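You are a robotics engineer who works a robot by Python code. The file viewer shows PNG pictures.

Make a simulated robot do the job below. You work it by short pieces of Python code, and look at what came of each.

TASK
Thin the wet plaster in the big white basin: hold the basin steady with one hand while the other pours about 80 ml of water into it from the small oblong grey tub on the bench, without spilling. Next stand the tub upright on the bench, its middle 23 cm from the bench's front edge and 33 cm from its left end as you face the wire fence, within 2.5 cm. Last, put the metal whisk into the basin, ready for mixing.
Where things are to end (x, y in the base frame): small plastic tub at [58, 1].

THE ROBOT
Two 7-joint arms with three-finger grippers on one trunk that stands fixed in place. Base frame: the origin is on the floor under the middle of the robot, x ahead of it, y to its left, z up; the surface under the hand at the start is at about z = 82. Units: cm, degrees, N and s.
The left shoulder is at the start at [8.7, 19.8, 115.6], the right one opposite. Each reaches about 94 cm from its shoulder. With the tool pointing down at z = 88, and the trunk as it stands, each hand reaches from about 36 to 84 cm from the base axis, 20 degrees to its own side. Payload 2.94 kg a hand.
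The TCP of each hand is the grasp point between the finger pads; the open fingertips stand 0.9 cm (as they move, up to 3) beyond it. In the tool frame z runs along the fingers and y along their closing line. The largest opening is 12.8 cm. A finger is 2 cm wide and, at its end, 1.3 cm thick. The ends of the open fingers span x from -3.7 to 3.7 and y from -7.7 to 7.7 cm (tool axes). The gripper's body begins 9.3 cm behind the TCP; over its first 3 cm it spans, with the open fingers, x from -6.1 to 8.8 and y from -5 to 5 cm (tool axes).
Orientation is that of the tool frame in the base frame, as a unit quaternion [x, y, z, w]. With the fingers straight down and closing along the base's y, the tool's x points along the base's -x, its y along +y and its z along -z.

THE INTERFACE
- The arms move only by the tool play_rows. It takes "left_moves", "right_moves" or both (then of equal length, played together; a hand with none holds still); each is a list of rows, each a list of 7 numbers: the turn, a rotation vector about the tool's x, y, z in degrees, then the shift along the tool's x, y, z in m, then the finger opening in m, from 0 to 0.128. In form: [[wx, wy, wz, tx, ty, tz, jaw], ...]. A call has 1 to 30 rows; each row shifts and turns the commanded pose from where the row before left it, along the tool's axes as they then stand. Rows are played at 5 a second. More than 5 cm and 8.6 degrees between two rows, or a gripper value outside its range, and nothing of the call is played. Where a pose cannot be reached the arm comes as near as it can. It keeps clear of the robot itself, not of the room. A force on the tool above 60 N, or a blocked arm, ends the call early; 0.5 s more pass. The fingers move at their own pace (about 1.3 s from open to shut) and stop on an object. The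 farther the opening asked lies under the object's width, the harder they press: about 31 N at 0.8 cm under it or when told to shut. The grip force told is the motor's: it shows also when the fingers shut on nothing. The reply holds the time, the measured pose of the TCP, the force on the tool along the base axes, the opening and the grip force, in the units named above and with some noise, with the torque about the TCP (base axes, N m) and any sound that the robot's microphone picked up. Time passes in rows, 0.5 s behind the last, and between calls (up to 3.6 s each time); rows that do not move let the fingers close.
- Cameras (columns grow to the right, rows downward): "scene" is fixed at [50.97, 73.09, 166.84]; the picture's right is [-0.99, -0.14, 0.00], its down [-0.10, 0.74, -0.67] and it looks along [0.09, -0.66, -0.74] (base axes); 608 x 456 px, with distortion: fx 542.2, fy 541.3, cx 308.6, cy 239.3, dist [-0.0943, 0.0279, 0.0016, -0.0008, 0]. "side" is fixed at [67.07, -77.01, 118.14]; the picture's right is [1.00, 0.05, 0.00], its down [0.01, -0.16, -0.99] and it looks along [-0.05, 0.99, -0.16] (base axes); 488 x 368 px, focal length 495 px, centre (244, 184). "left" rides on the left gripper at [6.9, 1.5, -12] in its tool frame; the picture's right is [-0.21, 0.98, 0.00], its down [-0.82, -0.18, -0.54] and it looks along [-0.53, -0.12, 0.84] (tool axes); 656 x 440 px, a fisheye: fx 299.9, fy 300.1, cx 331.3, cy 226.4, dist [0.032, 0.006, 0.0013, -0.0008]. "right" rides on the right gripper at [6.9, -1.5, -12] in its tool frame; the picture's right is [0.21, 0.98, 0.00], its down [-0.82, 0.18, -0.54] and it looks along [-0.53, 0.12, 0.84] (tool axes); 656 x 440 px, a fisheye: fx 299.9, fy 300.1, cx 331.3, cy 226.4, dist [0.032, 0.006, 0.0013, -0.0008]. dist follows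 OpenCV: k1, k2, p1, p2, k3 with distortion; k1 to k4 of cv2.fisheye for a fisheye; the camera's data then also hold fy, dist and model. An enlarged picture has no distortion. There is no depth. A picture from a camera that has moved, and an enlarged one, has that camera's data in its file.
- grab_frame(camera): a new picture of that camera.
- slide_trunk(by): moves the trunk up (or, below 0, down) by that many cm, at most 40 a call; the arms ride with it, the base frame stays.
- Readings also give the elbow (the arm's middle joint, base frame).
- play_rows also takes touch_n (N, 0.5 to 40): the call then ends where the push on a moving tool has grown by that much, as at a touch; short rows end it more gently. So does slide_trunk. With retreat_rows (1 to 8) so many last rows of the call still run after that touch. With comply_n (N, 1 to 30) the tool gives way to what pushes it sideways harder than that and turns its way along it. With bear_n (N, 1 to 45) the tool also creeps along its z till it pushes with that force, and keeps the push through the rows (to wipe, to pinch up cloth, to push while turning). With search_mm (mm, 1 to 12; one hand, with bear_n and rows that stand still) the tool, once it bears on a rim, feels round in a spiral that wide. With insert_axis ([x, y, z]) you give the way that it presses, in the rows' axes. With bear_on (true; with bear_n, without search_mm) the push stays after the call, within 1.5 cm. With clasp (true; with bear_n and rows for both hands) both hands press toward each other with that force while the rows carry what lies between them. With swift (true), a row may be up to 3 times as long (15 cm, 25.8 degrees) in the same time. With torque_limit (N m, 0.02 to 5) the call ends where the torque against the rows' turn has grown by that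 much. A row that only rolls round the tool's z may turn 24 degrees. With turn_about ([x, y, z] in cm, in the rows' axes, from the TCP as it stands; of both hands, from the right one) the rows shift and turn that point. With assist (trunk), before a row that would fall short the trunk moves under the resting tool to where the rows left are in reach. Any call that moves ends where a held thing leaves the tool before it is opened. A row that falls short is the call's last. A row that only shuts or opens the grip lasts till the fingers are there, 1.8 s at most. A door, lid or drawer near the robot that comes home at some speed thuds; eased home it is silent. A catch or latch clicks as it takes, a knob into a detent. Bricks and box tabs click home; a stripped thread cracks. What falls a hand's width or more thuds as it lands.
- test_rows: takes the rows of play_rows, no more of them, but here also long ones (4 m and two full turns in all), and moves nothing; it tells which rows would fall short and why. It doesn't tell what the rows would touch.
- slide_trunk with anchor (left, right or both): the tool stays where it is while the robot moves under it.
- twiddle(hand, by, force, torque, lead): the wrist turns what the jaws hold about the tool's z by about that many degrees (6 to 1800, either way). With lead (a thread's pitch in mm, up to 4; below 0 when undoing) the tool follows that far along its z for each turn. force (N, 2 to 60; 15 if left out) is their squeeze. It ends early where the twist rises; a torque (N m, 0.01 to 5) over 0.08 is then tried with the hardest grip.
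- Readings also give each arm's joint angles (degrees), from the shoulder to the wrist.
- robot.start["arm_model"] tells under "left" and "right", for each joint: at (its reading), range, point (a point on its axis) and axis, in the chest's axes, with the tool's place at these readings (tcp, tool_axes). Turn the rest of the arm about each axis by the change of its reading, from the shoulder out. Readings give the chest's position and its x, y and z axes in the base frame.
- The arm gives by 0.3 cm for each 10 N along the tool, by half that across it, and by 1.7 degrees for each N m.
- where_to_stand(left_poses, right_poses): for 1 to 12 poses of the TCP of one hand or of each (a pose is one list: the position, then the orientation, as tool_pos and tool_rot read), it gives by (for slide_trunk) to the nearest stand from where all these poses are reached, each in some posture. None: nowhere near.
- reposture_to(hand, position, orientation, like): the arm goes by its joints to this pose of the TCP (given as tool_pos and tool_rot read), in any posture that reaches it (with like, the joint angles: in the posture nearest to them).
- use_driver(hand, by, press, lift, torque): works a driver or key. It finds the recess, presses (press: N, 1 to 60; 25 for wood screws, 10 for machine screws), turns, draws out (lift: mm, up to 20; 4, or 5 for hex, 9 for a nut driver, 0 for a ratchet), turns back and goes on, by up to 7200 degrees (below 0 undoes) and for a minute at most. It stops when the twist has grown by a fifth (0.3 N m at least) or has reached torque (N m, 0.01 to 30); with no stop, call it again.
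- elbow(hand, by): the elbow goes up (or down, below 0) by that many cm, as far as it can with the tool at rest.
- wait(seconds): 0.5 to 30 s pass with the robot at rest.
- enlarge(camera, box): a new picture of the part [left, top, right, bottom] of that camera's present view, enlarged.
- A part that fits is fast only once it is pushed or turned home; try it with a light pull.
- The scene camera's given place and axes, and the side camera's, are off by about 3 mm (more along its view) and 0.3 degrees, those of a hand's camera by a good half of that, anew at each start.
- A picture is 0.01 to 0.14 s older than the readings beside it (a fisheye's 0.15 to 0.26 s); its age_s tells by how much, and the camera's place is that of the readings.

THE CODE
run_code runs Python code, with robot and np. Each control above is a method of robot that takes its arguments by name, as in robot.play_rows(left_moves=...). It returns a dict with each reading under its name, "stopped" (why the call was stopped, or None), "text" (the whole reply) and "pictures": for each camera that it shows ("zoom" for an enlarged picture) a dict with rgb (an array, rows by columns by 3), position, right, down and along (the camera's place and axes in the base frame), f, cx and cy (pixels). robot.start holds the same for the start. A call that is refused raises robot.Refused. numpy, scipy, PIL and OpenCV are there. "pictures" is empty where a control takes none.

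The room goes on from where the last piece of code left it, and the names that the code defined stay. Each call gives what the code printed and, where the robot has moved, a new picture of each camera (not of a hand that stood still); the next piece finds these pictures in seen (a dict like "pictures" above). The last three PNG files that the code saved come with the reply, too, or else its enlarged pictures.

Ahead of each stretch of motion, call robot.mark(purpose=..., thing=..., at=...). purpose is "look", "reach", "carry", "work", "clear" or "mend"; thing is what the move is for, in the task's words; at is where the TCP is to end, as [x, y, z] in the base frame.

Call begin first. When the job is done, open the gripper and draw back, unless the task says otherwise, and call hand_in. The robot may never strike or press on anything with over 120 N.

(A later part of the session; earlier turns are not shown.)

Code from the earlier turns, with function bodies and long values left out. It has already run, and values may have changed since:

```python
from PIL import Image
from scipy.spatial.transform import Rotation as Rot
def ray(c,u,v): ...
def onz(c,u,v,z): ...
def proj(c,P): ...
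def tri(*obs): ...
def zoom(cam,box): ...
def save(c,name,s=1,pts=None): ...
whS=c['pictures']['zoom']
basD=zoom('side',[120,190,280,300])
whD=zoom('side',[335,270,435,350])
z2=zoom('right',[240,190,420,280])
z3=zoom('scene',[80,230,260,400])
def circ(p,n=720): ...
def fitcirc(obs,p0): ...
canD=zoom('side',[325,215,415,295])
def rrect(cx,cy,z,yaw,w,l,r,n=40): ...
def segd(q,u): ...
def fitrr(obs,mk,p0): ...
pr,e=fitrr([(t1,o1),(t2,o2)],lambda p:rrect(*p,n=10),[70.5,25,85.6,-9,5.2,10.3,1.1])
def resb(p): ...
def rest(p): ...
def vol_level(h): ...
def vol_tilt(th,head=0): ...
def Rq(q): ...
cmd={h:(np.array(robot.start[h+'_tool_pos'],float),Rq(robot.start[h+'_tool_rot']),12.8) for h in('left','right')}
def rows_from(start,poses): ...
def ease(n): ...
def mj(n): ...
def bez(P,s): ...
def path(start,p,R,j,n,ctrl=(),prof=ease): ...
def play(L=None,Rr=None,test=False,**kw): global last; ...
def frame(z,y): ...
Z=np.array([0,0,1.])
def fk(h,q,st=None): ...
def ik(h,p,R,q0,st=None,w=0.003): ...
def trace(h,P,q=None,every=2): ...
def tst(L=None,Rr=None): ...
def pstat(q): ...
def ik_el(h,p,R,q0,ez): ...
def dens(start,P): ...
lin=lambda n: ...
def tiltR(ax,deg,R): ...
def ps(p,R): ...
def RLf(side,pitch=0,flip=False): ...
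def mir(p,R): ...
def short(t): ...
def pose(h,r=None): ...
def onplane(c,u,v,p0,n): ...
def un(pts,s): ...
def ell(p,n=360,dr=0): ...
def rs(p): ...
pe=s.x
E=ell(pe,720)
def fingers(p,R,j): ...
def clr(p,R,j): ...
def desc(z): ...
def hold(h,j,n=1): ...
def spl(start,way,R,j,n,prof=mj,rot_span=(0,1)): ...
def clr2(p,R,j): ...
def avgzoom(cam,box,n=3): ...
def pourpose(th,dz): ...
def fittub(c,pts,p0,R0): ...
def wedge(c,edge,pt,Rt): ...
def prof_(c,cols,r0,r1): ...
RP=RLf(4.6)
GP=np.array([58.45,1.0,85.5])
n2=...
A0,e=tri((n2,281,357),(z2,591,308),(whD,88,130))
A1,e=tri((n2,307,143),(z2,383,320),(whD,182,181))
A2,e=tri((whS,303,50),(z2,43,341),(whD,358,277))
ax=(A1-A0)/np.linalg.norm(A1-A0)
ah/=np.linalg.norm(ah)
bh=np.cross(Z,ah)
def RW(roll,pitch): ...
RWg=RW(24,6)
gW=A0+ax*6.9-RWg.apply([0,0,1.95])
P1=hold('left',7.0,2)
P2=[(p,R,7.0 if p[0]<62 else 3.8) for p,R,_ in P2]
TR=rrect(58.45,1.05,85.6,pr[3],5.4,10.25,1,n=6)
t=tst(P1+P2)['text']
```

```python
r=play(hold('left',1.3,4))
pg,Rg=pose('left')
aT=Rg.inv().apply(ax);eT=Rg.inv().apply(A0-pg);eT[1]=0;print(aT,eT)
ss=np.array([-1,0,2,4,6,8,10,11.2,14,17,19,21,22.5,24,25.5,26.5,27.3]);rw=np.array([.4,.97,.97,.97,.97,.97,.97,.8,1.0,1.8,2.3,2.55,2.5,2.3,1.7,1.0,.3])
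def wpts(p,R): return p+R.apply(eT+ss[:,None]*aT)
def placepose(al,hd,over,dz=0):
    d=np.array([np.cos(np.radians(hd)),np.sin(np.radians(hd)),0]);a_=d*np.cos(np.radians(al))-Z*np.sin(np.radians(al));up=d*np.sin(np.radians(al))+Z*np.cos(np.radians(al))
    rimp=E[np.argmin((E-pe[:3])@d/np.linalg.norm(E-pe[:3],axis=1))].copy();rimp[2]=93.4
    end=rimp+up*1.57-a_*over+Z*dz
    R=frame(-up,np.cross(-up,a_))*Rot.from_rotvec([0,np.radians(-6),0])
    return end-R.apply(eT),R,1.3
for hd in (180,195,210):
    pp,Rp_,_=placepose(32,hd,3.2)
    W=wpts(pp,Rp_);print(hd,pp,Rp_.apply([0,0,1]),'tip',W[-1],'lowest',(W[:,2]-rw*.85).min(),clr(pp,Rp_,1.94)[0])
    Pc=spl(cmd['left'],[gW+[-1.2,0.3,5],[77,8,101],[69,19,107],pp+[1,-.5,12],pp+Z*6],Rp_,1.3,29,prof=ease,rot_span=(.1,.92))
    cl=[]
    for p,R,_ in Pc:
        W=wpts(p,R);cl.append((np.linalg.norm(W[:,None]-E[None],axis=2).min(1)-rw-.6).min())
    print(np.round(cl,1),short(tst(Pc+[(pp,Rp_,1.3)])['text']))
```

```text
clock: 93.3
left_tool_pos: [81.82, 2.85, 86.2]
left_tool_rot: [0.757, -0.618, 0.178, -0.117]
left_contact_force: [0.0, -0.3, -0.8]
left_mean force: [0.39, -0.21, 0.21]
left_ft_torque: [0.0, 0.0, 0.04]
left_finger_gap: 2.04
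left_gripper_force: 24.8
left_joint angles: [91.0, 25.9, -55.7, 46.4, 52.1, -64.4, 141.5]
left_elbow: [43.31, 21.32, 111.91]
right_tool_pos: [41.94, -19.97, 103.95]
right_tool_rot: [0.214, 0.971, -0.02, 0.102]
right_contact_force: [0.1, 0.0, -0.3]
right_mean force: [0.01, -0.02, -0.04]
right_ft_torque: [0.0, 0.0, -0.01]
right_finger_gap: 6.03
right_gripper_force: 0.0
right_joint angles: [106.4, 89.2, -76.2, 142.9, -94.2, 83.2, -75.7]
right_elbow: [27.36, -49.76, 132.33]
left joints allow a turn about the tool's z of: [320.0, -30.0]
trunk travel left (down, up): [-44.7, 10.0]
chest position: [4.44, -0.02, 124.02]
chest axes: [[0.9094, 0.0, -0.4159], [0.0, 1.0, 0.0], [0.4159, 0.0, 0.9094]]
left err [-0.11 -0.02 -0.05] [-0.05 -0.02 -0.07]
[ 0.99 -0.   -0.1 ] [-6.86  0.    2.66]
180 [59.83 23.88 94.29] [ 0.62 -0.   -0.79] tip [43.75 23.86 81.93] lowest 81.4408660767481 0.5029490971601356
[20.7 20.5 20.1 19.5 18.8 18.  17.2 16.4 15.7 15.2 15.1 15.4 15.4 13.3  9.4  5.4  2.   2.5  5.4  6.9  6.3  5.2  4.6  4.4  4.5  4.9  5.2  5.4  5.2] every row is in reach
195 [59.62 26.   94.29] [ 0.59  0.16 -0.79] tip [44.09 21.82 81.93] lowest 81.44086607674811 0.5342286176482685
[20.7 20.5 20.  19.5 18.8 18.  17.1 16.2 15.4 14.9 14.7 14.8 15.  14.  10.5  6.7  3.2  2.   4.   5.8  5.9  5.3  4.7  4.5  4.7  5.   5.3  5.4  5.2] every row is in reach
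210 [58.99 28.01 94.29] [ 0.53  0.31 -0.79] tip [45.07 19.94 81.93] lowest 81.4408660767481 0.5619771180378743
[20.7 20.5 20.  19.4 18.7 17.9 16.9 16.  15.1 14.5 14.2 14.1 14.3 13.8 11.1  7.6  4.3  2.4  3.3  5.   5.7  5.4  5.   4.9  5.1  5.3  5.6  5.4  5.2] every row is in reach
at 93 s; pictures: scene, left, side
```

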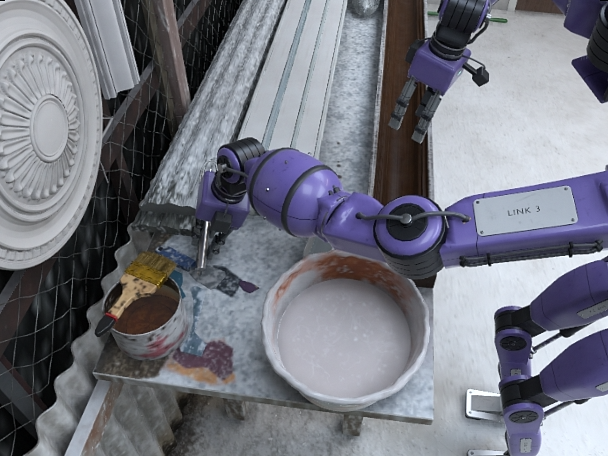

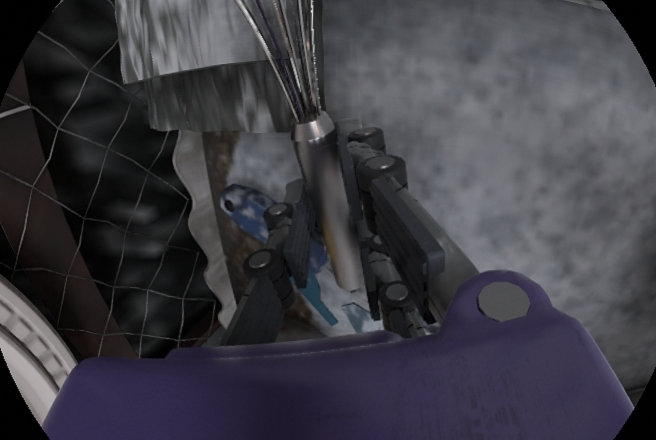

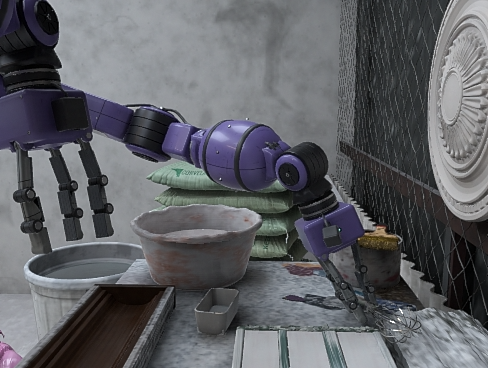

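```python
pp,Rp_,_=placepose(30.5,190,3.6);W=wpts(pp,Rp_);print(pp,W[-1],(W[:,2]-rw*.86).min(),clr(pp,Rp_,2)[0])
Pc=spl(cmd['left'],[gW+[-1.2,0.3,5],[76,9,102],[68,21,108],pp+[1,0,11.5],pp+Z*3],Rp_,1.3,30,prof=ease,rot_span=(.1,.92))
cl=[]
for p,R,_ in Pc:
    W=wpts(p,R);cl.append([(np.linalg.norm(W[:,None]-E[None],axis=2).min(1)-rw-.6).min(),np.linalg.norm(W-[83.3,15.5,91.5],axis=1).min()])
cl=np.array(cl);print(cl.T)
t=tst(Pc)['text'];print(t)
if 'every row' in t and cl[:,0].min()>2 and cl[:,1].min()>3.5:
    robot.mark(purpose='carry',thing='metal whisk',at=[float(x) for x in pp])
    r=play(Pc)
    v1=zoom('side',[160,160,290,260]);v2=zoom('scene',[245,270,405,400]);v3=zoom('left',[180,0,480,300])
```

```text
[60.1  25.41 94.63] [43.94 22.54 82.69] 82.14684250548868 0.4862236375960156
[[20.73 20.47 20.06 19.5  18.81 18.01 17.1  16.16 15.28 14.58 14.2  14.25 14.65 14.3  11.37  7.93  4.67  3.2   4.66  6.41  6.14  5.11  4.44  4.39
   4.76  4.99  4.02  3.33  2.93  2.8 ]
 [10.11  9.77  9.24  8.53  7.7   6.83  6.    5.38  5.3   6.03  7.53  9.54 11.69 13.66 15.47 17.2  18.98 20.86 22.72 24.24 25.09 25.18 24.69 23.92
  23.09 22.32 21.7  21.26 21.   20.91]]
every row is in reach
Traceback (most recent call last):
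  File "code47", line 11, in <module>
    r=play(Pc)
  File "code6", line 42, in play
    r=robot.play_rows(**args,**kw);print(r['text'])
Refused: row 15 steps farther than a row can; nothing moved
at 93 s; pictures: scene, side
```

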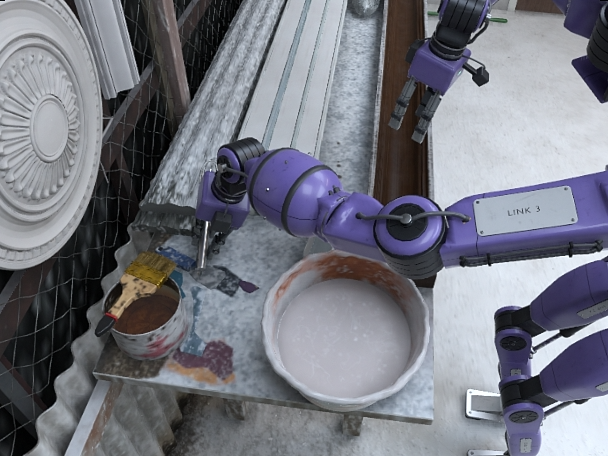

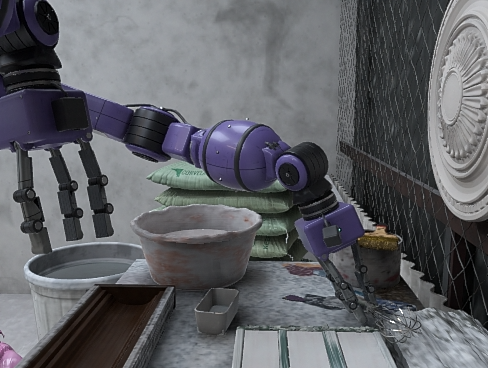

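```python
def trap(n,k=5):
    v=np.minimum(1,np.minimum(np.arange(1,n+1)/k,np.arange(n,0,-1)/(k+2)));return np.cumsum(v)/v.sum()
Pc=spl(cmd['left'],[gW+[-1.2,0.3,5],[76,9,102],[68,21,108],pp+[1,0,11.5],pp+Z*3],Rp_,1.3,30,prof=trap,rot_span=(.08,.94))
rr_=np.array(rows_from(cmd['left'],Pc));print(np.linalg.norm(rr_[:,:3],axis=1).max(),np.linalg.norm(rr_[:,3:6],axis=1).max())
cl=np.array([[(np.linalg.norm(wpts(p,R)[:,None]-E[None],axis=2).min(1)-rw-.6).min(),np.linalg.norm(wpts(p,R)-[83.3,15.5,91.5],axis=1).min()] for p,R,_ in Pc]);print(cl.min(0))
t=tst(Pc)['text'];print(t)
if 'every row' in t and cl[:,0].min()>2 and cl[:,1].min()>3.5:
    robot.mark(purpose='carry',thing='metal whisk',at=[float(x) for x in pp])
    r=play(Pc)
    v1=zoom('side',[160,160,290,260]);v2=zoom('scene',[245,270,405,400]);v3=zoom('left',[180,0,480,300])
```

```text
6.586514156614306 0.022823686448251165
[2.8  5.16]
every row is in reach
clock: 99.6
left_tool_pos: [60.14, 25.45, 97.58]
left_tool_rot: [-0.082, 0.946, 0.028, 0.313]
left_contact_force: [1.4, -0.1, -0.9]
left_ft_torque: [0.0, 0.01, 0.0]
left_finger_gap: 2.04
left_gripper_force: 24.7
left_joint angles: [80.5, 83.3, -65.6, 124.8, 46.0, -69.8, 82.7]
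left_elbow: [27.98, 50.57, 123.73]
right_tool_pos: [41.95, -19.97, 103.95]
right_tool_rot: [0.214, 0.971, -0.02, 0.102]
right_contact_force: [-0.8, -1.4, -1.4]
right_ft_torque: [0.01, 0.02, 0.0]
right_finger_gap: 6.03
right_gripper_force: 0.0
right_joint angles: [106.5, 89.2, -76.0, 142.9, -94.1, 83.3, -75.7]
right_elbow: [27.45, -49.53, 132.33]
left joints allow a turn about the tool's z of: [80.0, -200.0]
trunk travel left (down, up): [-44.7, 10.0]
chest position: [4.5, 0.0, 124.0]
chest axes: [[0.9089, 0.0, -0.417], [0.0, 1.0, 0.0], [0.417, 0.0, 0.9089]]
left err [ 0.04  0.04 -0.05] [ 0.11 -0.11 -0.06]
at 100 s; pictures: scene, left, side, 327_zoom.png, 328_zoom.png, 329_zoom.png
```

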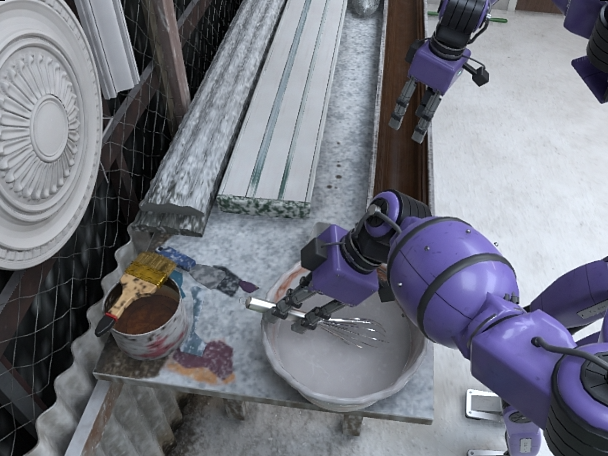

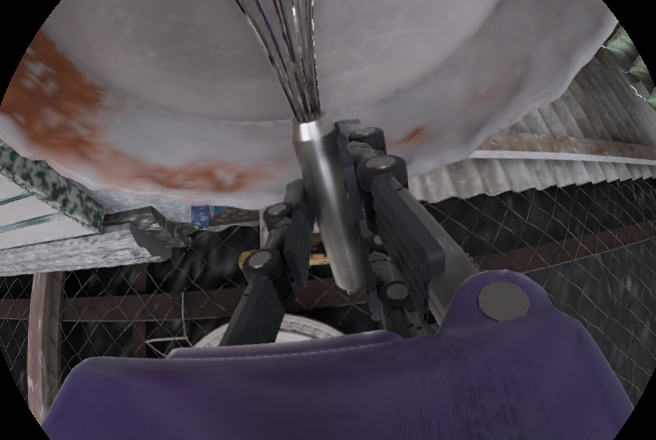

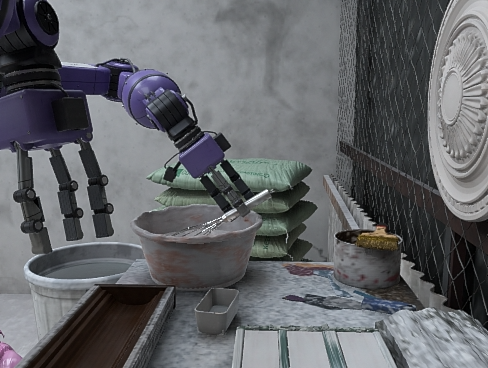

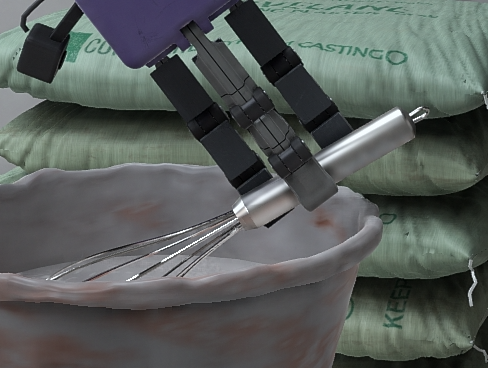

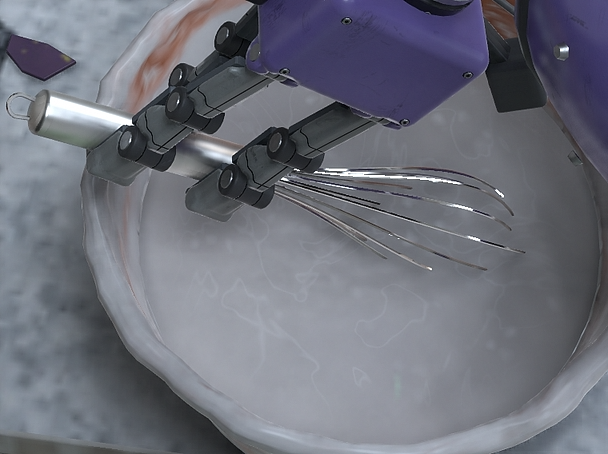

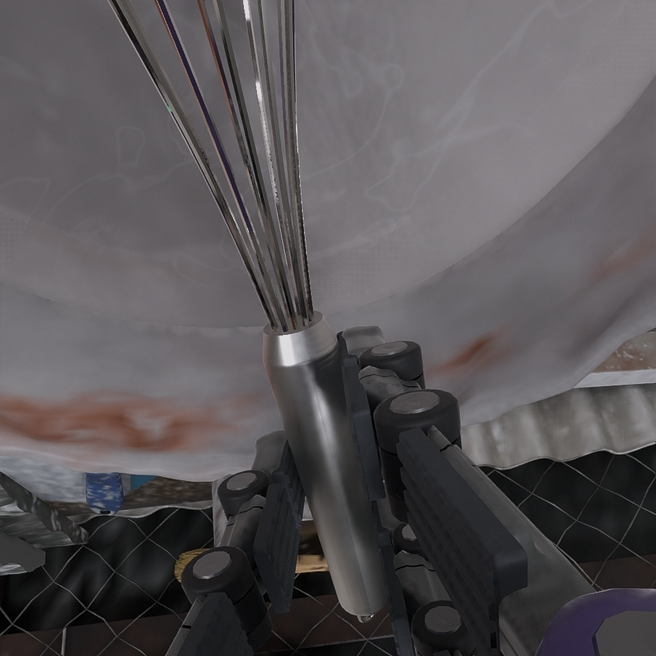

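```python
Pd=path(cmd['left'],pp-Z*.4,Rp_,1.3,14,prof=lambda n:np.sin(np.arange(1,n+1)/n*np.pi/2))
r=play(Pd,touch_n=2.0);print(r['stopped'])
v1=zoom('side',[160,160,290,260]);v2=zoom('scene',[245,270,405,400]);v3=zoom('left',[180,0,480,300])
```

```text
clock: 100.7
left_tool_pos: [60.18, 25.43, 96.16]
left_tool_rot: [-0.083, 0.946, 0.028, 0.313]
left_contact_force: [1.3, 1.1, 1.1]
left_ft_torque: [0.02, -0.02, 0.01]
left_finger_gap: 1.17
left_gripper_force: 0.0
left_joint angles: [79.2, 82.4, -66.1, 124.1, 44.2, -69.1, 83.2]
left_elbow: [27.84, 50.42, 123.11]
right_tool_pos: [41.96, -19.97, 103.94]
right_tool_rot: [0.214, 0.971, -0.02, 0.102]
right_contact_force: [0.3, -0.2, 0.3]
right_ft_torque: [0.01, 0.0, 0.05]
right_finger_gap: 6.03
right_gripper_force: 0.0
right_joint angles: [106.5, 89.2, -76.1, 142.9, -94.1, 83.3, -75.7]
right_elbow: [27.45, -49.53, 132.33]
left joints allow a turn about the tool's z of: [90.0, -200.0]
trunk travel left (down, up): [-44.7, 10.0]
chest position: [4.52, 0.0, 124.0]
chest axes: [[0.9088, 0.0, -0.4171], [0.0, 1.0, 0.0], [0.4171, 0.0, 0.9088]]
stopped in row 4 (left hand): the held thing left the tool; the commanded pose is now the measured one
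left err [0.08 0.02 1.93] [ 0.08 -0.11  0.05]
stopped in row 4 (left hand): the held thing left the tool; the commanded pose is now the measured one
at 103 s; pictures: scene, left, side, 332_zoom.png, 333_zoom.png, 334_zoom.png
```

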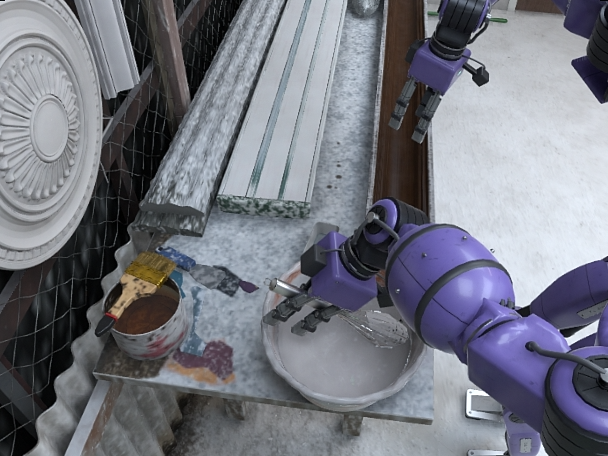

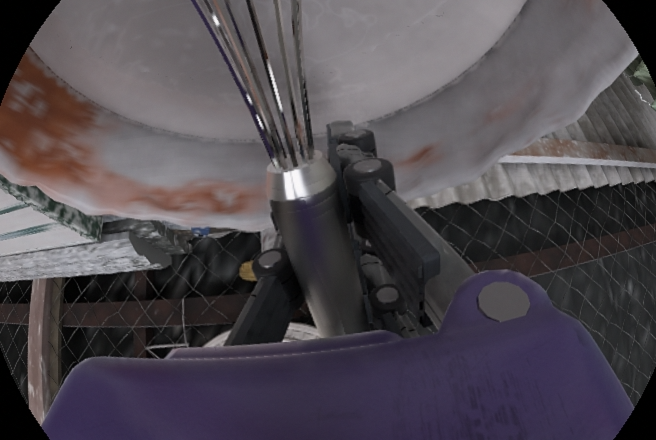

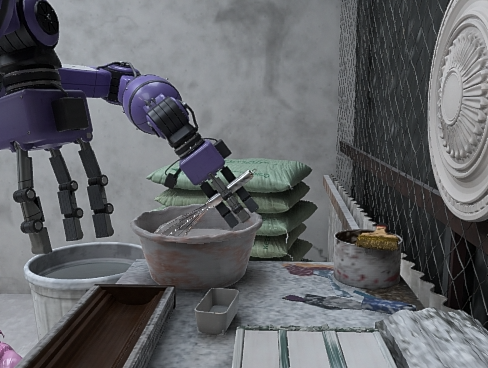

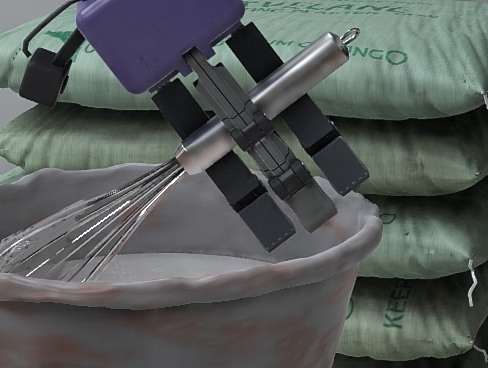

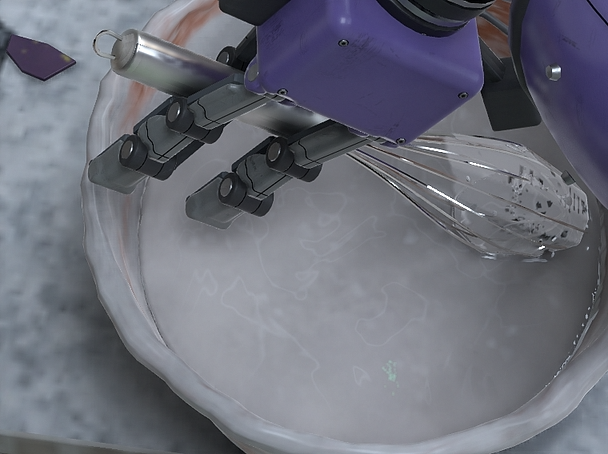

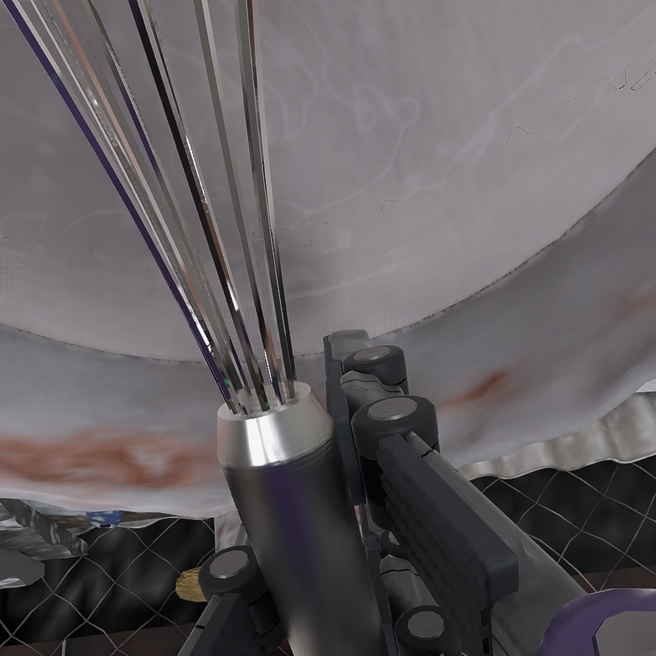

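```python
pm,Rm=pose('left');cmd['left']=(pm,Rm,1.3)
B0,e=tri((v1,338,47),(v2,124,50));print(B0,e)
B1=onplane(v1,181,160,pm,Rm.apply([0,1,0]));print(B1)
print('tool frame',Rm.inv().apply(B0-pm),Rm.inv().apply(B1-pm))
a_=(B1-B0)/np.linalg.norm(B1-B0);print(a_,np.degrees(np.arcsin(a_[2])),'tip',B0+a_*27.3,'balloon',B0+a_*22)
print('tip by scene',onplane(v2,589,225,pm,Rm.apply([0,1,0])))
x1=zoom('side',[125,185,215,255]);x2=zoom('scene',[345,295,435,375]);x3=zoom('scene',[230,220,470,440])
print(robot.grab_frame(camera='scene')['text'])
```

```text
[ 62.79  26.37 103.48] [0.02, 0.02]
[53.91 24.32 97.19]
tool frame [-6.57  0.47 -4.24] [ 4.5  -0.   -4.63]
[-0.8  -0.18 -0.57] -34.614185726817496 tip [40.9  21.32 87.98] balloon [45.15 22.3  90.99]
tip by scene [41.18 22.07 87.67]
taken
at 111 s; pictures: 336_zoom.png, 337_zoom.png, 338_zoom.png
```

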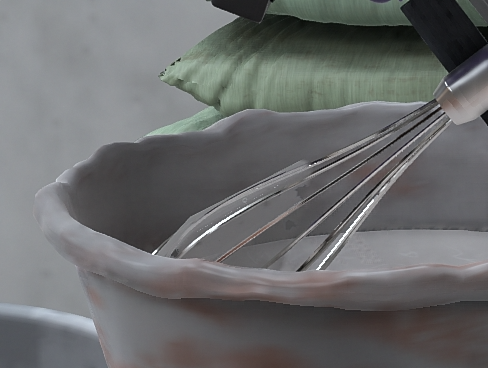

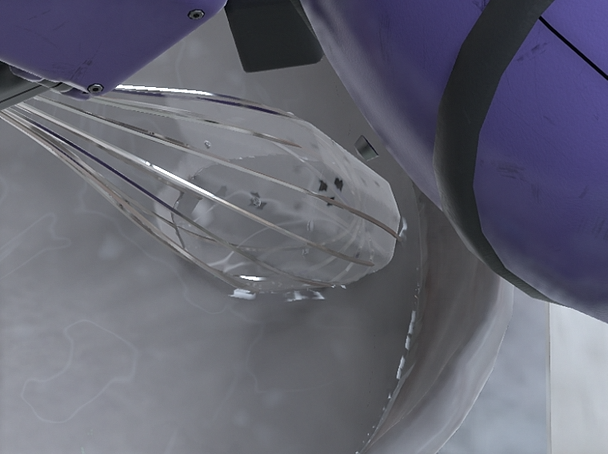

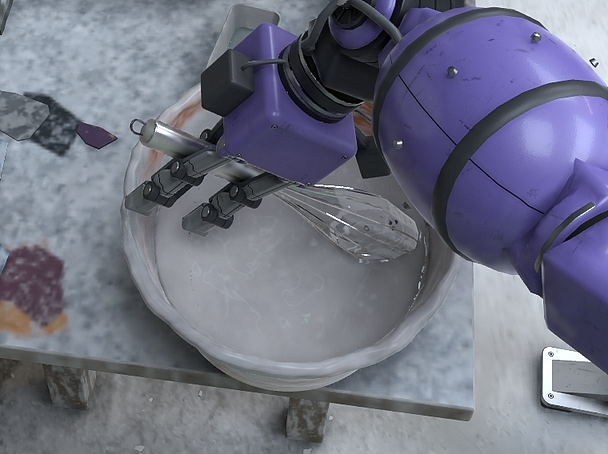

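```python
eT=np.array([-6.57,0,-4.28]);aT=np.array([1,0,-.03]);aT/=np.linalg.norm(aT)
d=np.array([np.cos(np.radians(190)),np.sin(np.radians(190)),0]);rimp=E[np.argmin((E-pe[:3])@d/np.linalg.norm(E-pe[:3],axis=1))].copy();rimp[2]=93.4
print('rim in tool now',Rm.inv().apply(rimp-pm))
best=None
for dth in np.arange(8,26,.25):
    R=Rm*Rot.from_rotvec([0,np.radians(-dth),0]);p=rimp-R.apply([-1.3,0,4.05]);W=wpts(p,R);al=np.arcsin(-R.apply(aT)[2]);low=(W[:,2]-rw*np.cos(al)).min()
    if low<82.3: best=(p,R);print(dth,p,np.degrees(al),W[-1],W[1],clr(p,R,1.2)[0],'camera',p+R.apply([9,1.5,-11]));break
Pm=path(cmd['left'],best[0],best[1],1.3,14,ctrl=[(pm+best[0])/2+[.6,0.1,.3]])
print(np.round([clr(p,R,1.2)[0] for p,R,_ in Pm],2));print(np.array([wpts(p,R)[-1] for p,R,_ in Pm])[::2])
print(tst(Pm)['text'])
```

```text
rim in tool now [-2.13 -0.01  5.02]
13.25 [60.94 25.55 95.02] 48.15206438776037 [43.95 22.55 82.46] [ 61.89  25.71 102.8 ] 0.62211015422503 camera [46.69 24.55 95.23]
[1.66 1.61 1.54 1.45 1.33 1.19 1.05 0.93 0.82 0.74 0.68 0.65 0.63 0.62]
[[40.86 22.01 87.83]
 [41.22 22.08 87.33]
 [41.84 22.18 86.42]
 [42.56 22.31 85.26]
 [43.21 22.42 84.06]
 [43.68 22.51 83.08]
 [43.92 22.55 82.53]]
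every row is in reach
at 115 s; pictures: scene, side
```

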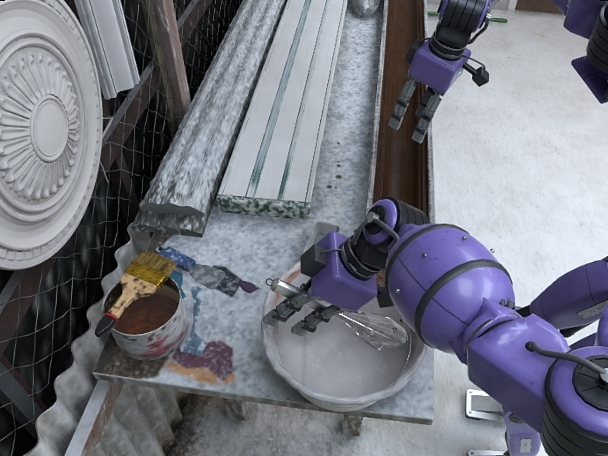

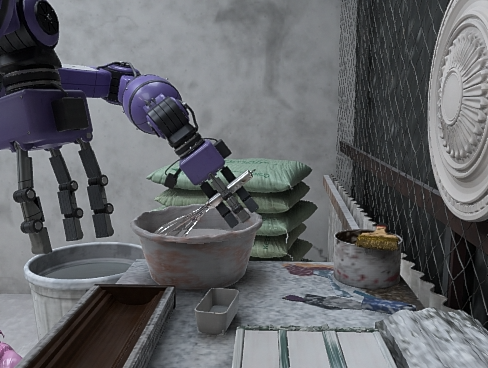

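```python
robot.mark(purpose='mend',thing='metal whisk',at=[float(x) for x in best[0]])
r=play(Pm)
v1=zoom('side',[160,160,290,260]);v2=zoom('scene',[245,270,405,400])
```

```text
clock: 119.8
left_tool_pos: [60.92, 25.57, 94.89]
left_tool_rot: [-0.08, 0.904, 0.036, 0.417]
left_contact_force: [0.7, 0.0, 0.1]
left_ft_torque: [0.0, 0.01, 0.02]
left_finger_gap: 1.17
left_gripper_force: 0.2
left_joint angles: [72.1, 80.5, -66.8, 126.9, 21.4, -69.6, 93.5]
left_elbow: [27.3, 50.58, 120.04]
right_tool_pos: [41.94, -19.97, 103.95]
right_tool_rot: [0.214, 0.971, -0.02, 0.102]
right_contact_force: [-0.1, -0.2, 0.1]
right_ft_torque: [0.01, 0.01, -0.01]
right_finger_gap: 6.03
right_gripper_force: 0.0
right_joint angles: [106.5, 89.2, -76.0, 142.9, -94.1, 83.3, -75.7]
right_elbow: [27.45, -49.53, 132.33]
left joints allow a turn about the tool's z of: [100.0, -190.0]
trunk travel left (down, up): [-44.7, 10.0]
chest position: [4.49, 0.0, 124.01]
chest axes: [[0.9089, 0.0, -0.4169], [0.0, 1.0, 0.0], [0.4169, 0.0, 0.9089]]
left err [-0.02  0.02 -0.13] [-0.21  0.32  0.02]
at 122 s; pictures: scene, left, side, 343_zoom.png, 344_zoom.png
```

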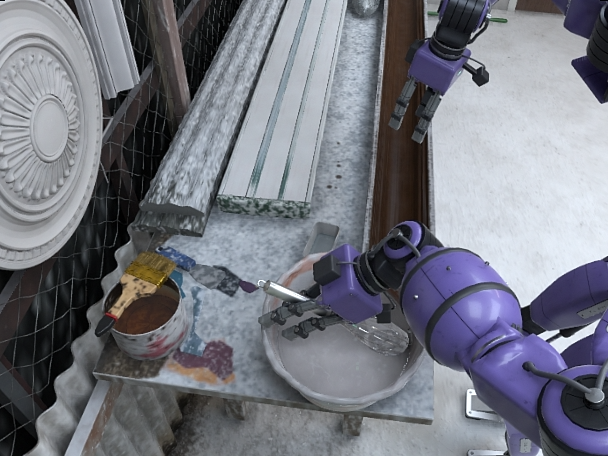

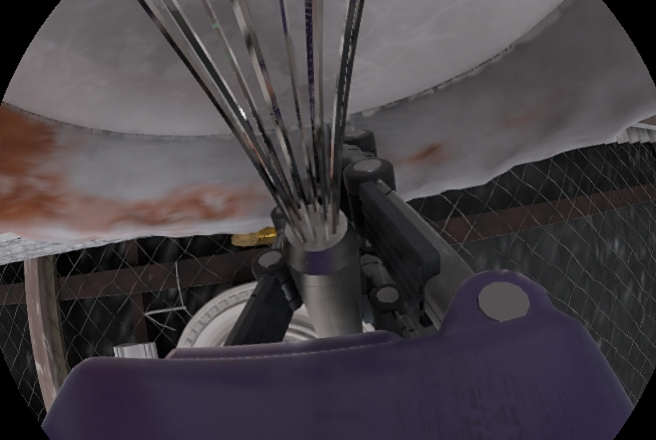

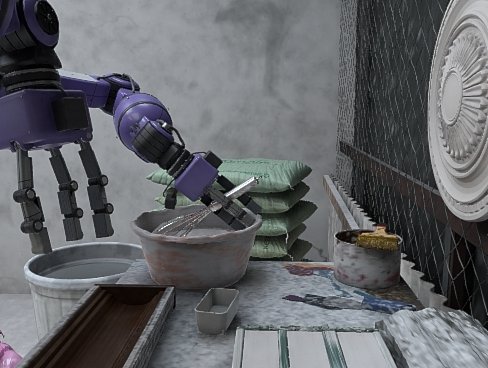

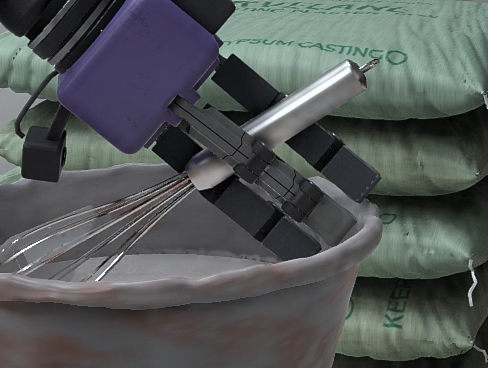

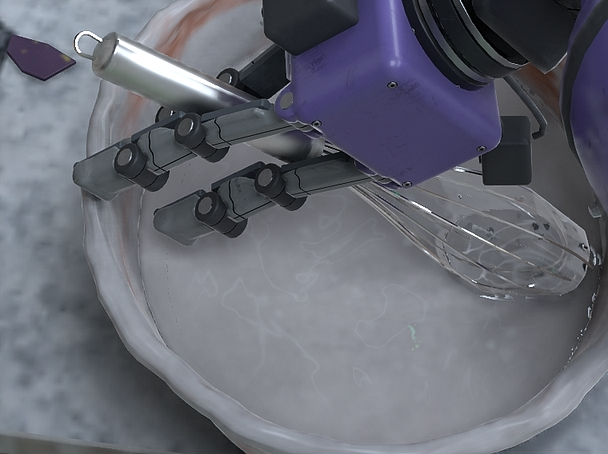

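```python
pm,Rm=pose('left')
B0,e=tri((v1,356,75),(v2,104,53));B1=onplane(v1,190,179,pm,Rm.apply([0,1,0]));a_=(B1-B0)/np.linalg.norm(B1-B0);tip=B0+a_*27.3
print(B0,e,B1,tip,'tip to rim',np.linalg.norm(rimp+Z*1.5-tip))
if np.linalg.norm(rimp+Z*1.5-tip)<26:
    robot.mark(purpose='mend',thing='metal whisk',at=[float(x) for x in best[0]])
    r=play(hold('left',1.7,2)+hold('left',2.0,2)+hold('left',2.35,5))
    v1=zoom('side',[125,160,285,280]);v2=zoom('scene',[245,270,425,405])
```

```text
[ 63.88  25.55 102.  ] [0.04, 0.04] [54.4  24.41 96.07] [40.86 22.78 87.59] tip to rim 25.28738956999937
clock: 125.5
left_tool_pos: [60.79, 25.48, 95.02]
left_tool_rot: [-0.079, 0.904, 0.036, 0.418]
left_contact_force: [-0.1, -0.1, 0.7]
left_mean force: [0.46, 0.16, -0.29]
left_ft_torque: [0.01, -0.01, -0.03]
left_finger_gap: 2.31
left_gripper_force: 0.1
left_joint angles: [72.1, 80.5, -66.7, 127.0, 21.4, -69.6, 93.5]
left_elbow: [27.3, 50.58, 120.04]
right_tool_pos: [41.93, -19.97, 103.95]
right_tool_rot: [0.214, 0.971, -0.02, 0.102]
right_contact_force: [-0.1, 0.1, -0.6]
right_mean force: [0.04, -0.06, -0.1]
right_ft_torque: [0.0, -0.01, -0.03]
right_finger_gap: 6.03
right_gripper_force: 0.1
right_joint angles: [106.5, 89.2, -76.0, 142.9, -94.1, 83.3, -75.7]
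right_elbow: [27.45, -49.53, 132.33]
left joints allow a turn about the tool's z of: [100.0, -190.0]
trunk travel left (down, up): [-44.7, 10.0]
chest position: [4.48, 0.0, 124.01]
chest axes: [[0.909, 0.0, -0.4169], [0.0, 1.0, 0.0], [0.4169, 0.0, 0.909]]
left err [-0.15 -0.07  0.  ] [-0.15  0.22 -0.08]
at 127 s; pictures: scene, left, side, 347_zoom.png, 348_zoom.png
```

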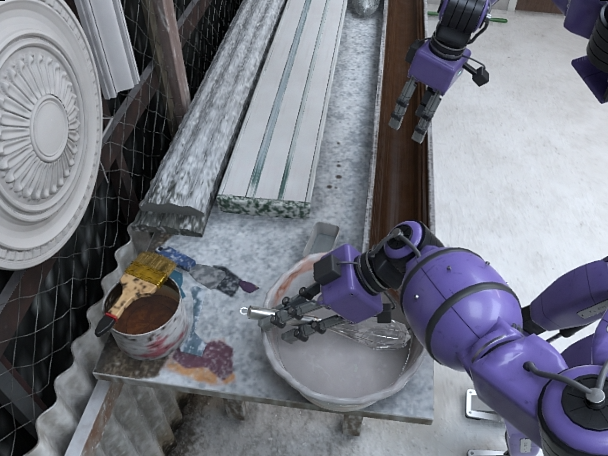

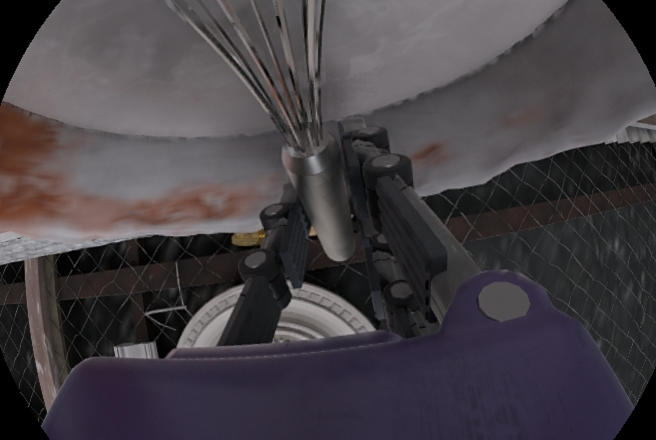

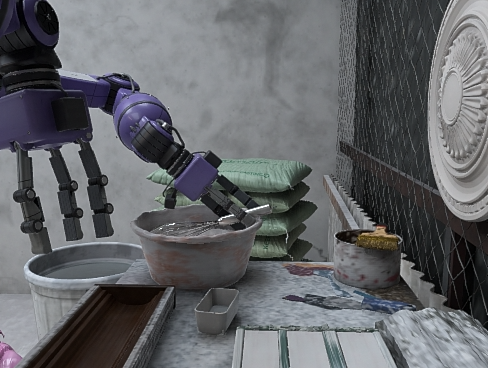

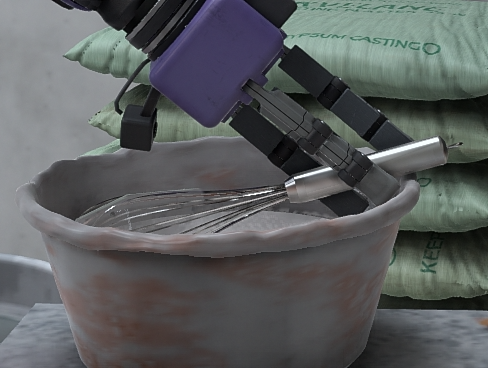

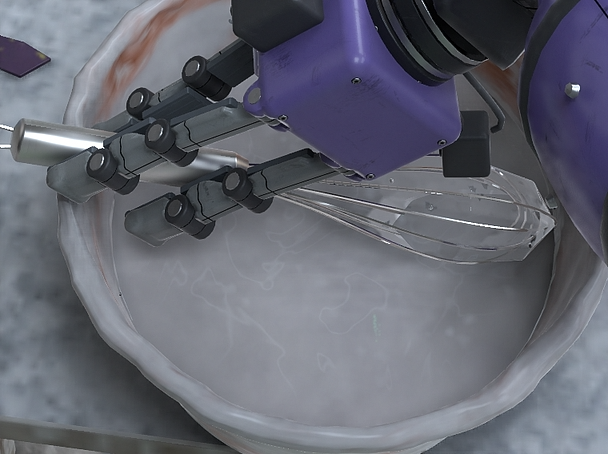

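```python
p_,R_,_=cmd['left'];endp=np.array([50,27,110.])
Pw=hold('left',4.0,1)
Pw+=path(Pw[-1],endp,R_*Rot.from_rotvec([0,20,0]),4.0,14,ctrl=[p_-R_.apply([0,0,4])+Z*4])
Pw=[(p,R,4.0 if p[2]<100 else 9.0) for p,R,_ in Pw]
print(np.round([clr(*x)[0] for x in Pw],1));t=tst(Pw)['text'];print(t)
if 'every row' in t:
    robot.mark(purpose='clear',thing='metal whisk',at=[float(x) for x in endp])
    r=play(Pw)
    v1=zoom('side',[120,180,280,340]);v2=zoom('scene',[230,210,450,420]);v3=zoom('side',[180,275,260,340])
```

```text
[ 0.4  0.6  1.   1.8  3.   4.3  5.4  6.9  8.4  9.8 11.1 12.2 12.9 13.3 13.5]
every row is in reach
clock: 136.8
left_tool_pos: [50.0, 27.02, 109.96]
left_tool_rot: [-0.084, 0.987, -0.013, -0.138]
left_contact_force: [-0.1, 0.3, -0.4]
left_ft_torque: [-0.03, -0.02, 0.01]
left_finger_gap: 9.03
left_gripper_force: 0.0
left_joint angles: [92.9, 82.1, -53.5, 102.3, 110.2, -107.3, 56.5]
left_elbow: [30.17, 48.85, 127.6]
right_tool_pos: [41.93, -19.95, 103.96]
right_tool_rot: [0.213, 0.971, -0.02, 0.102]
right_contact_force: [0.6, 0.7, 0.2]
right_ft_torque: [-0.03, -0.01, 0.0]
right_finger_gap: 6.03
right_gripper_force: 0.0
right_joint angles: [106.6, 89.3, -76.0, 142.9, -94.0, 83.4, -75.7]
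right_elbow: [27.45, -49.53, 132.33]
left joints allow a turn about the tool's z of: [230.0, -120.0]
trunk travel left (down, up): [-44.7, 10.0]
chest position: [4.49, 0.02, 123.95]
chest axes: [[0.9085, -0.0001, -0.4178], [0.0, 1.0, -0.0001], [0.4178, 0.0001, 0.9085]]
left err [ 0.    0.02 -0.04] [-0.18 -0.15 -0.3 ]
at 137 s; pictures: scene, left, side, 352_zoom.png, 353_zoom.png, 354_zoom.png
```

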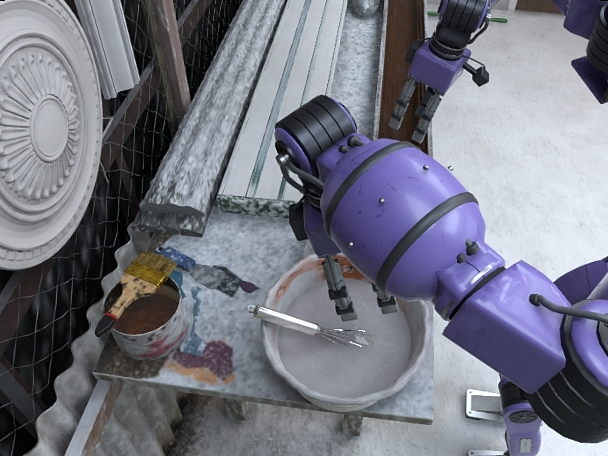

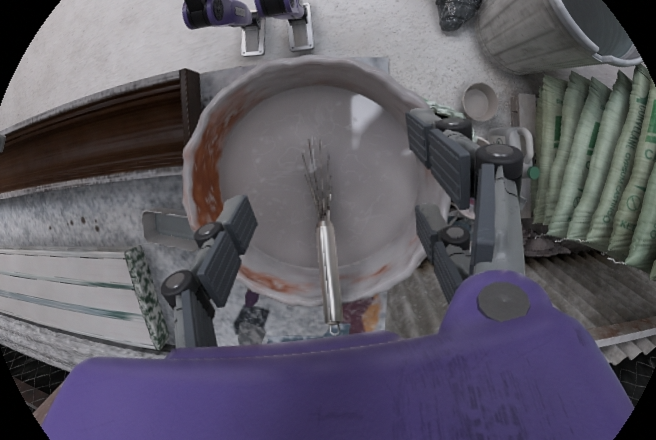

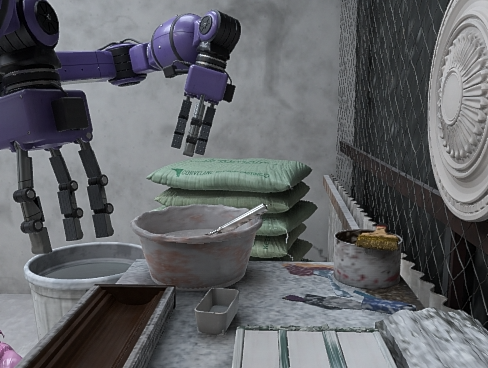

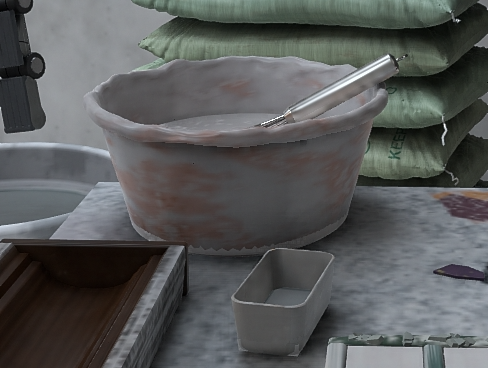

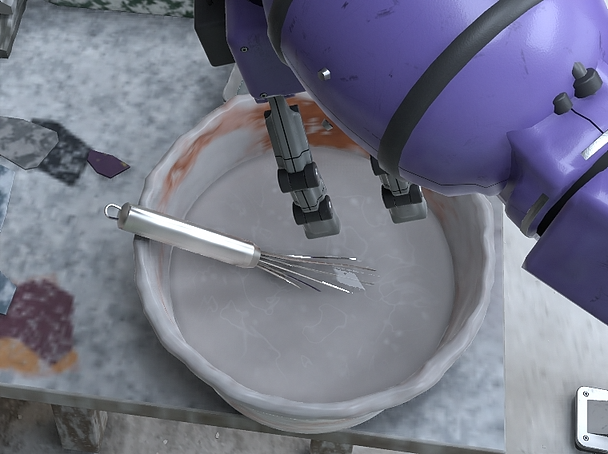

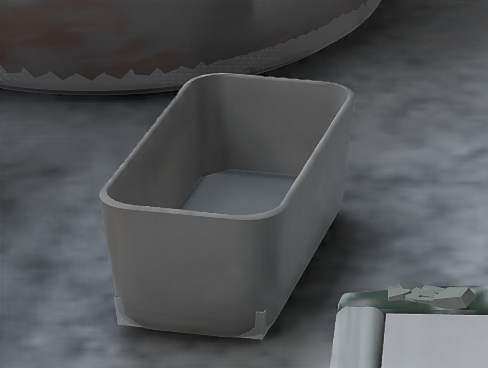

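```python
r=robot.wait(seconds=4)
f2=zoom('scene',[230,210,450,420]);f1=zoom('side',[120,180,280,340])
print('whisk end',tri((v1,391,63),(v2,125,216)))
pf,e=fitrr([(v3,[(220,73),(280,77),(335,83),(354,95),(320,150),(283,210),(250,220),(180,215),(120,207),(100,194),(140,138),(187,82)])],lambda p:rrect(p[0],p[1],pr[2],p[2],*pr[4:],n=10),[58.4,1,-10]);print('tub',pf,e,'from front',pf[0]-35.7,'from left end',33.85-pf[1])
print('handle change',np.abs(f2['rgb'][195:275,95:270].astype(int)-v2['rgb'][195:275,95:270]).mean())
f3=zoom('side',[120,190,280,300]);f4=zoom('scene',[80,230,260,400])
Image.fromarray(np.hstack([basD['rgb'],f3['rgb']])).save('a.png');Image.fromarray(np.hstack([z3['rgb'],f4['rgb']])).save('b.png');save(f2,'c.png')
```

```text
whisk end (array([65.71, 26.38, 96.06]), [0.07, 0.07])
tub [58.43  0.93 -9.6 ] 0.036219347690403955 from front 22.734075068839985 from left end 32.92370544181476
handle change 0.8734761904761905
at 141 s; pictures: scene, side, a.png, b.png, c.png
```

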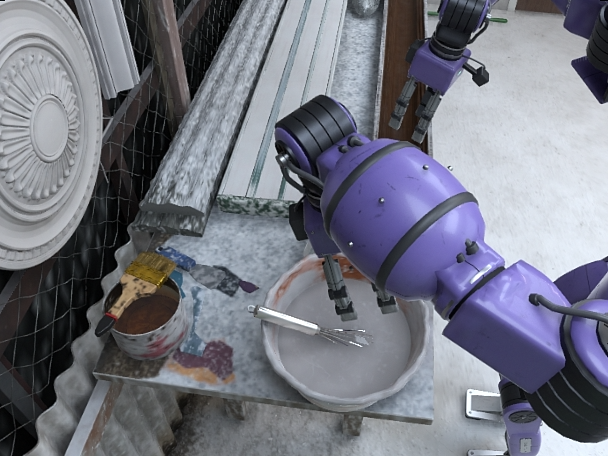

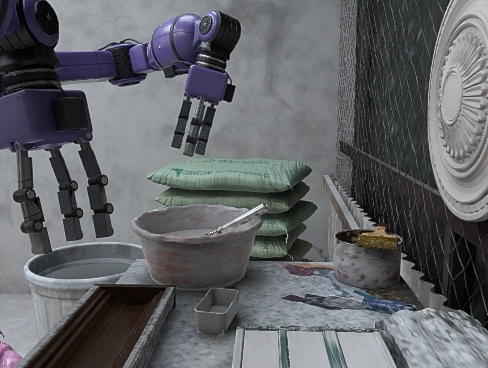

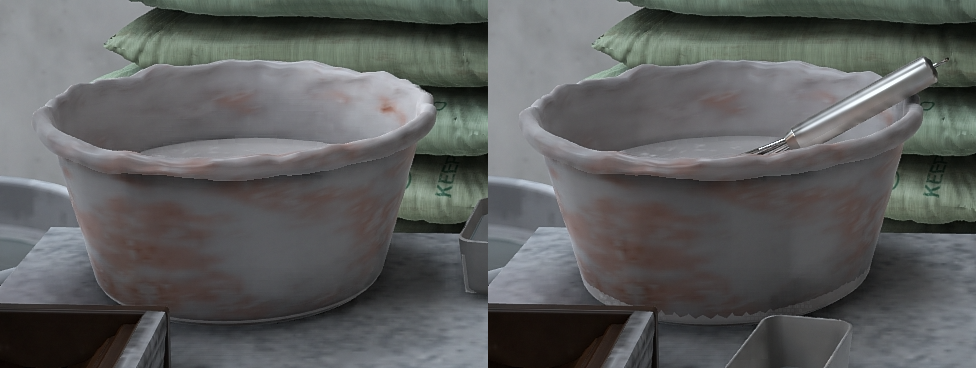

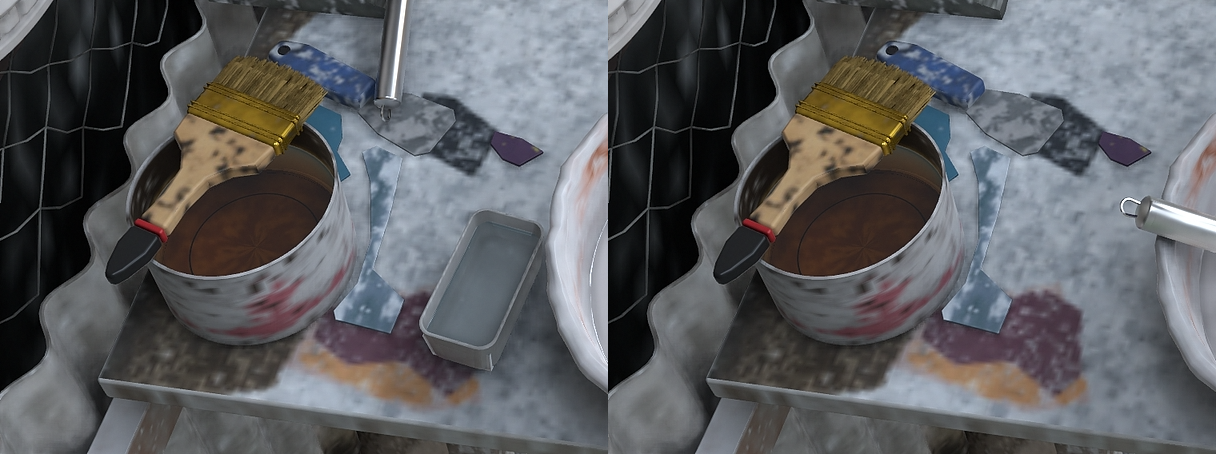

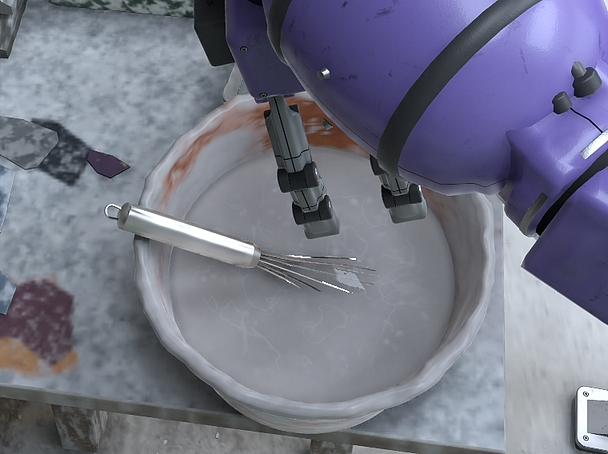

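Request:
hand_in()

```text
Handed in.
```

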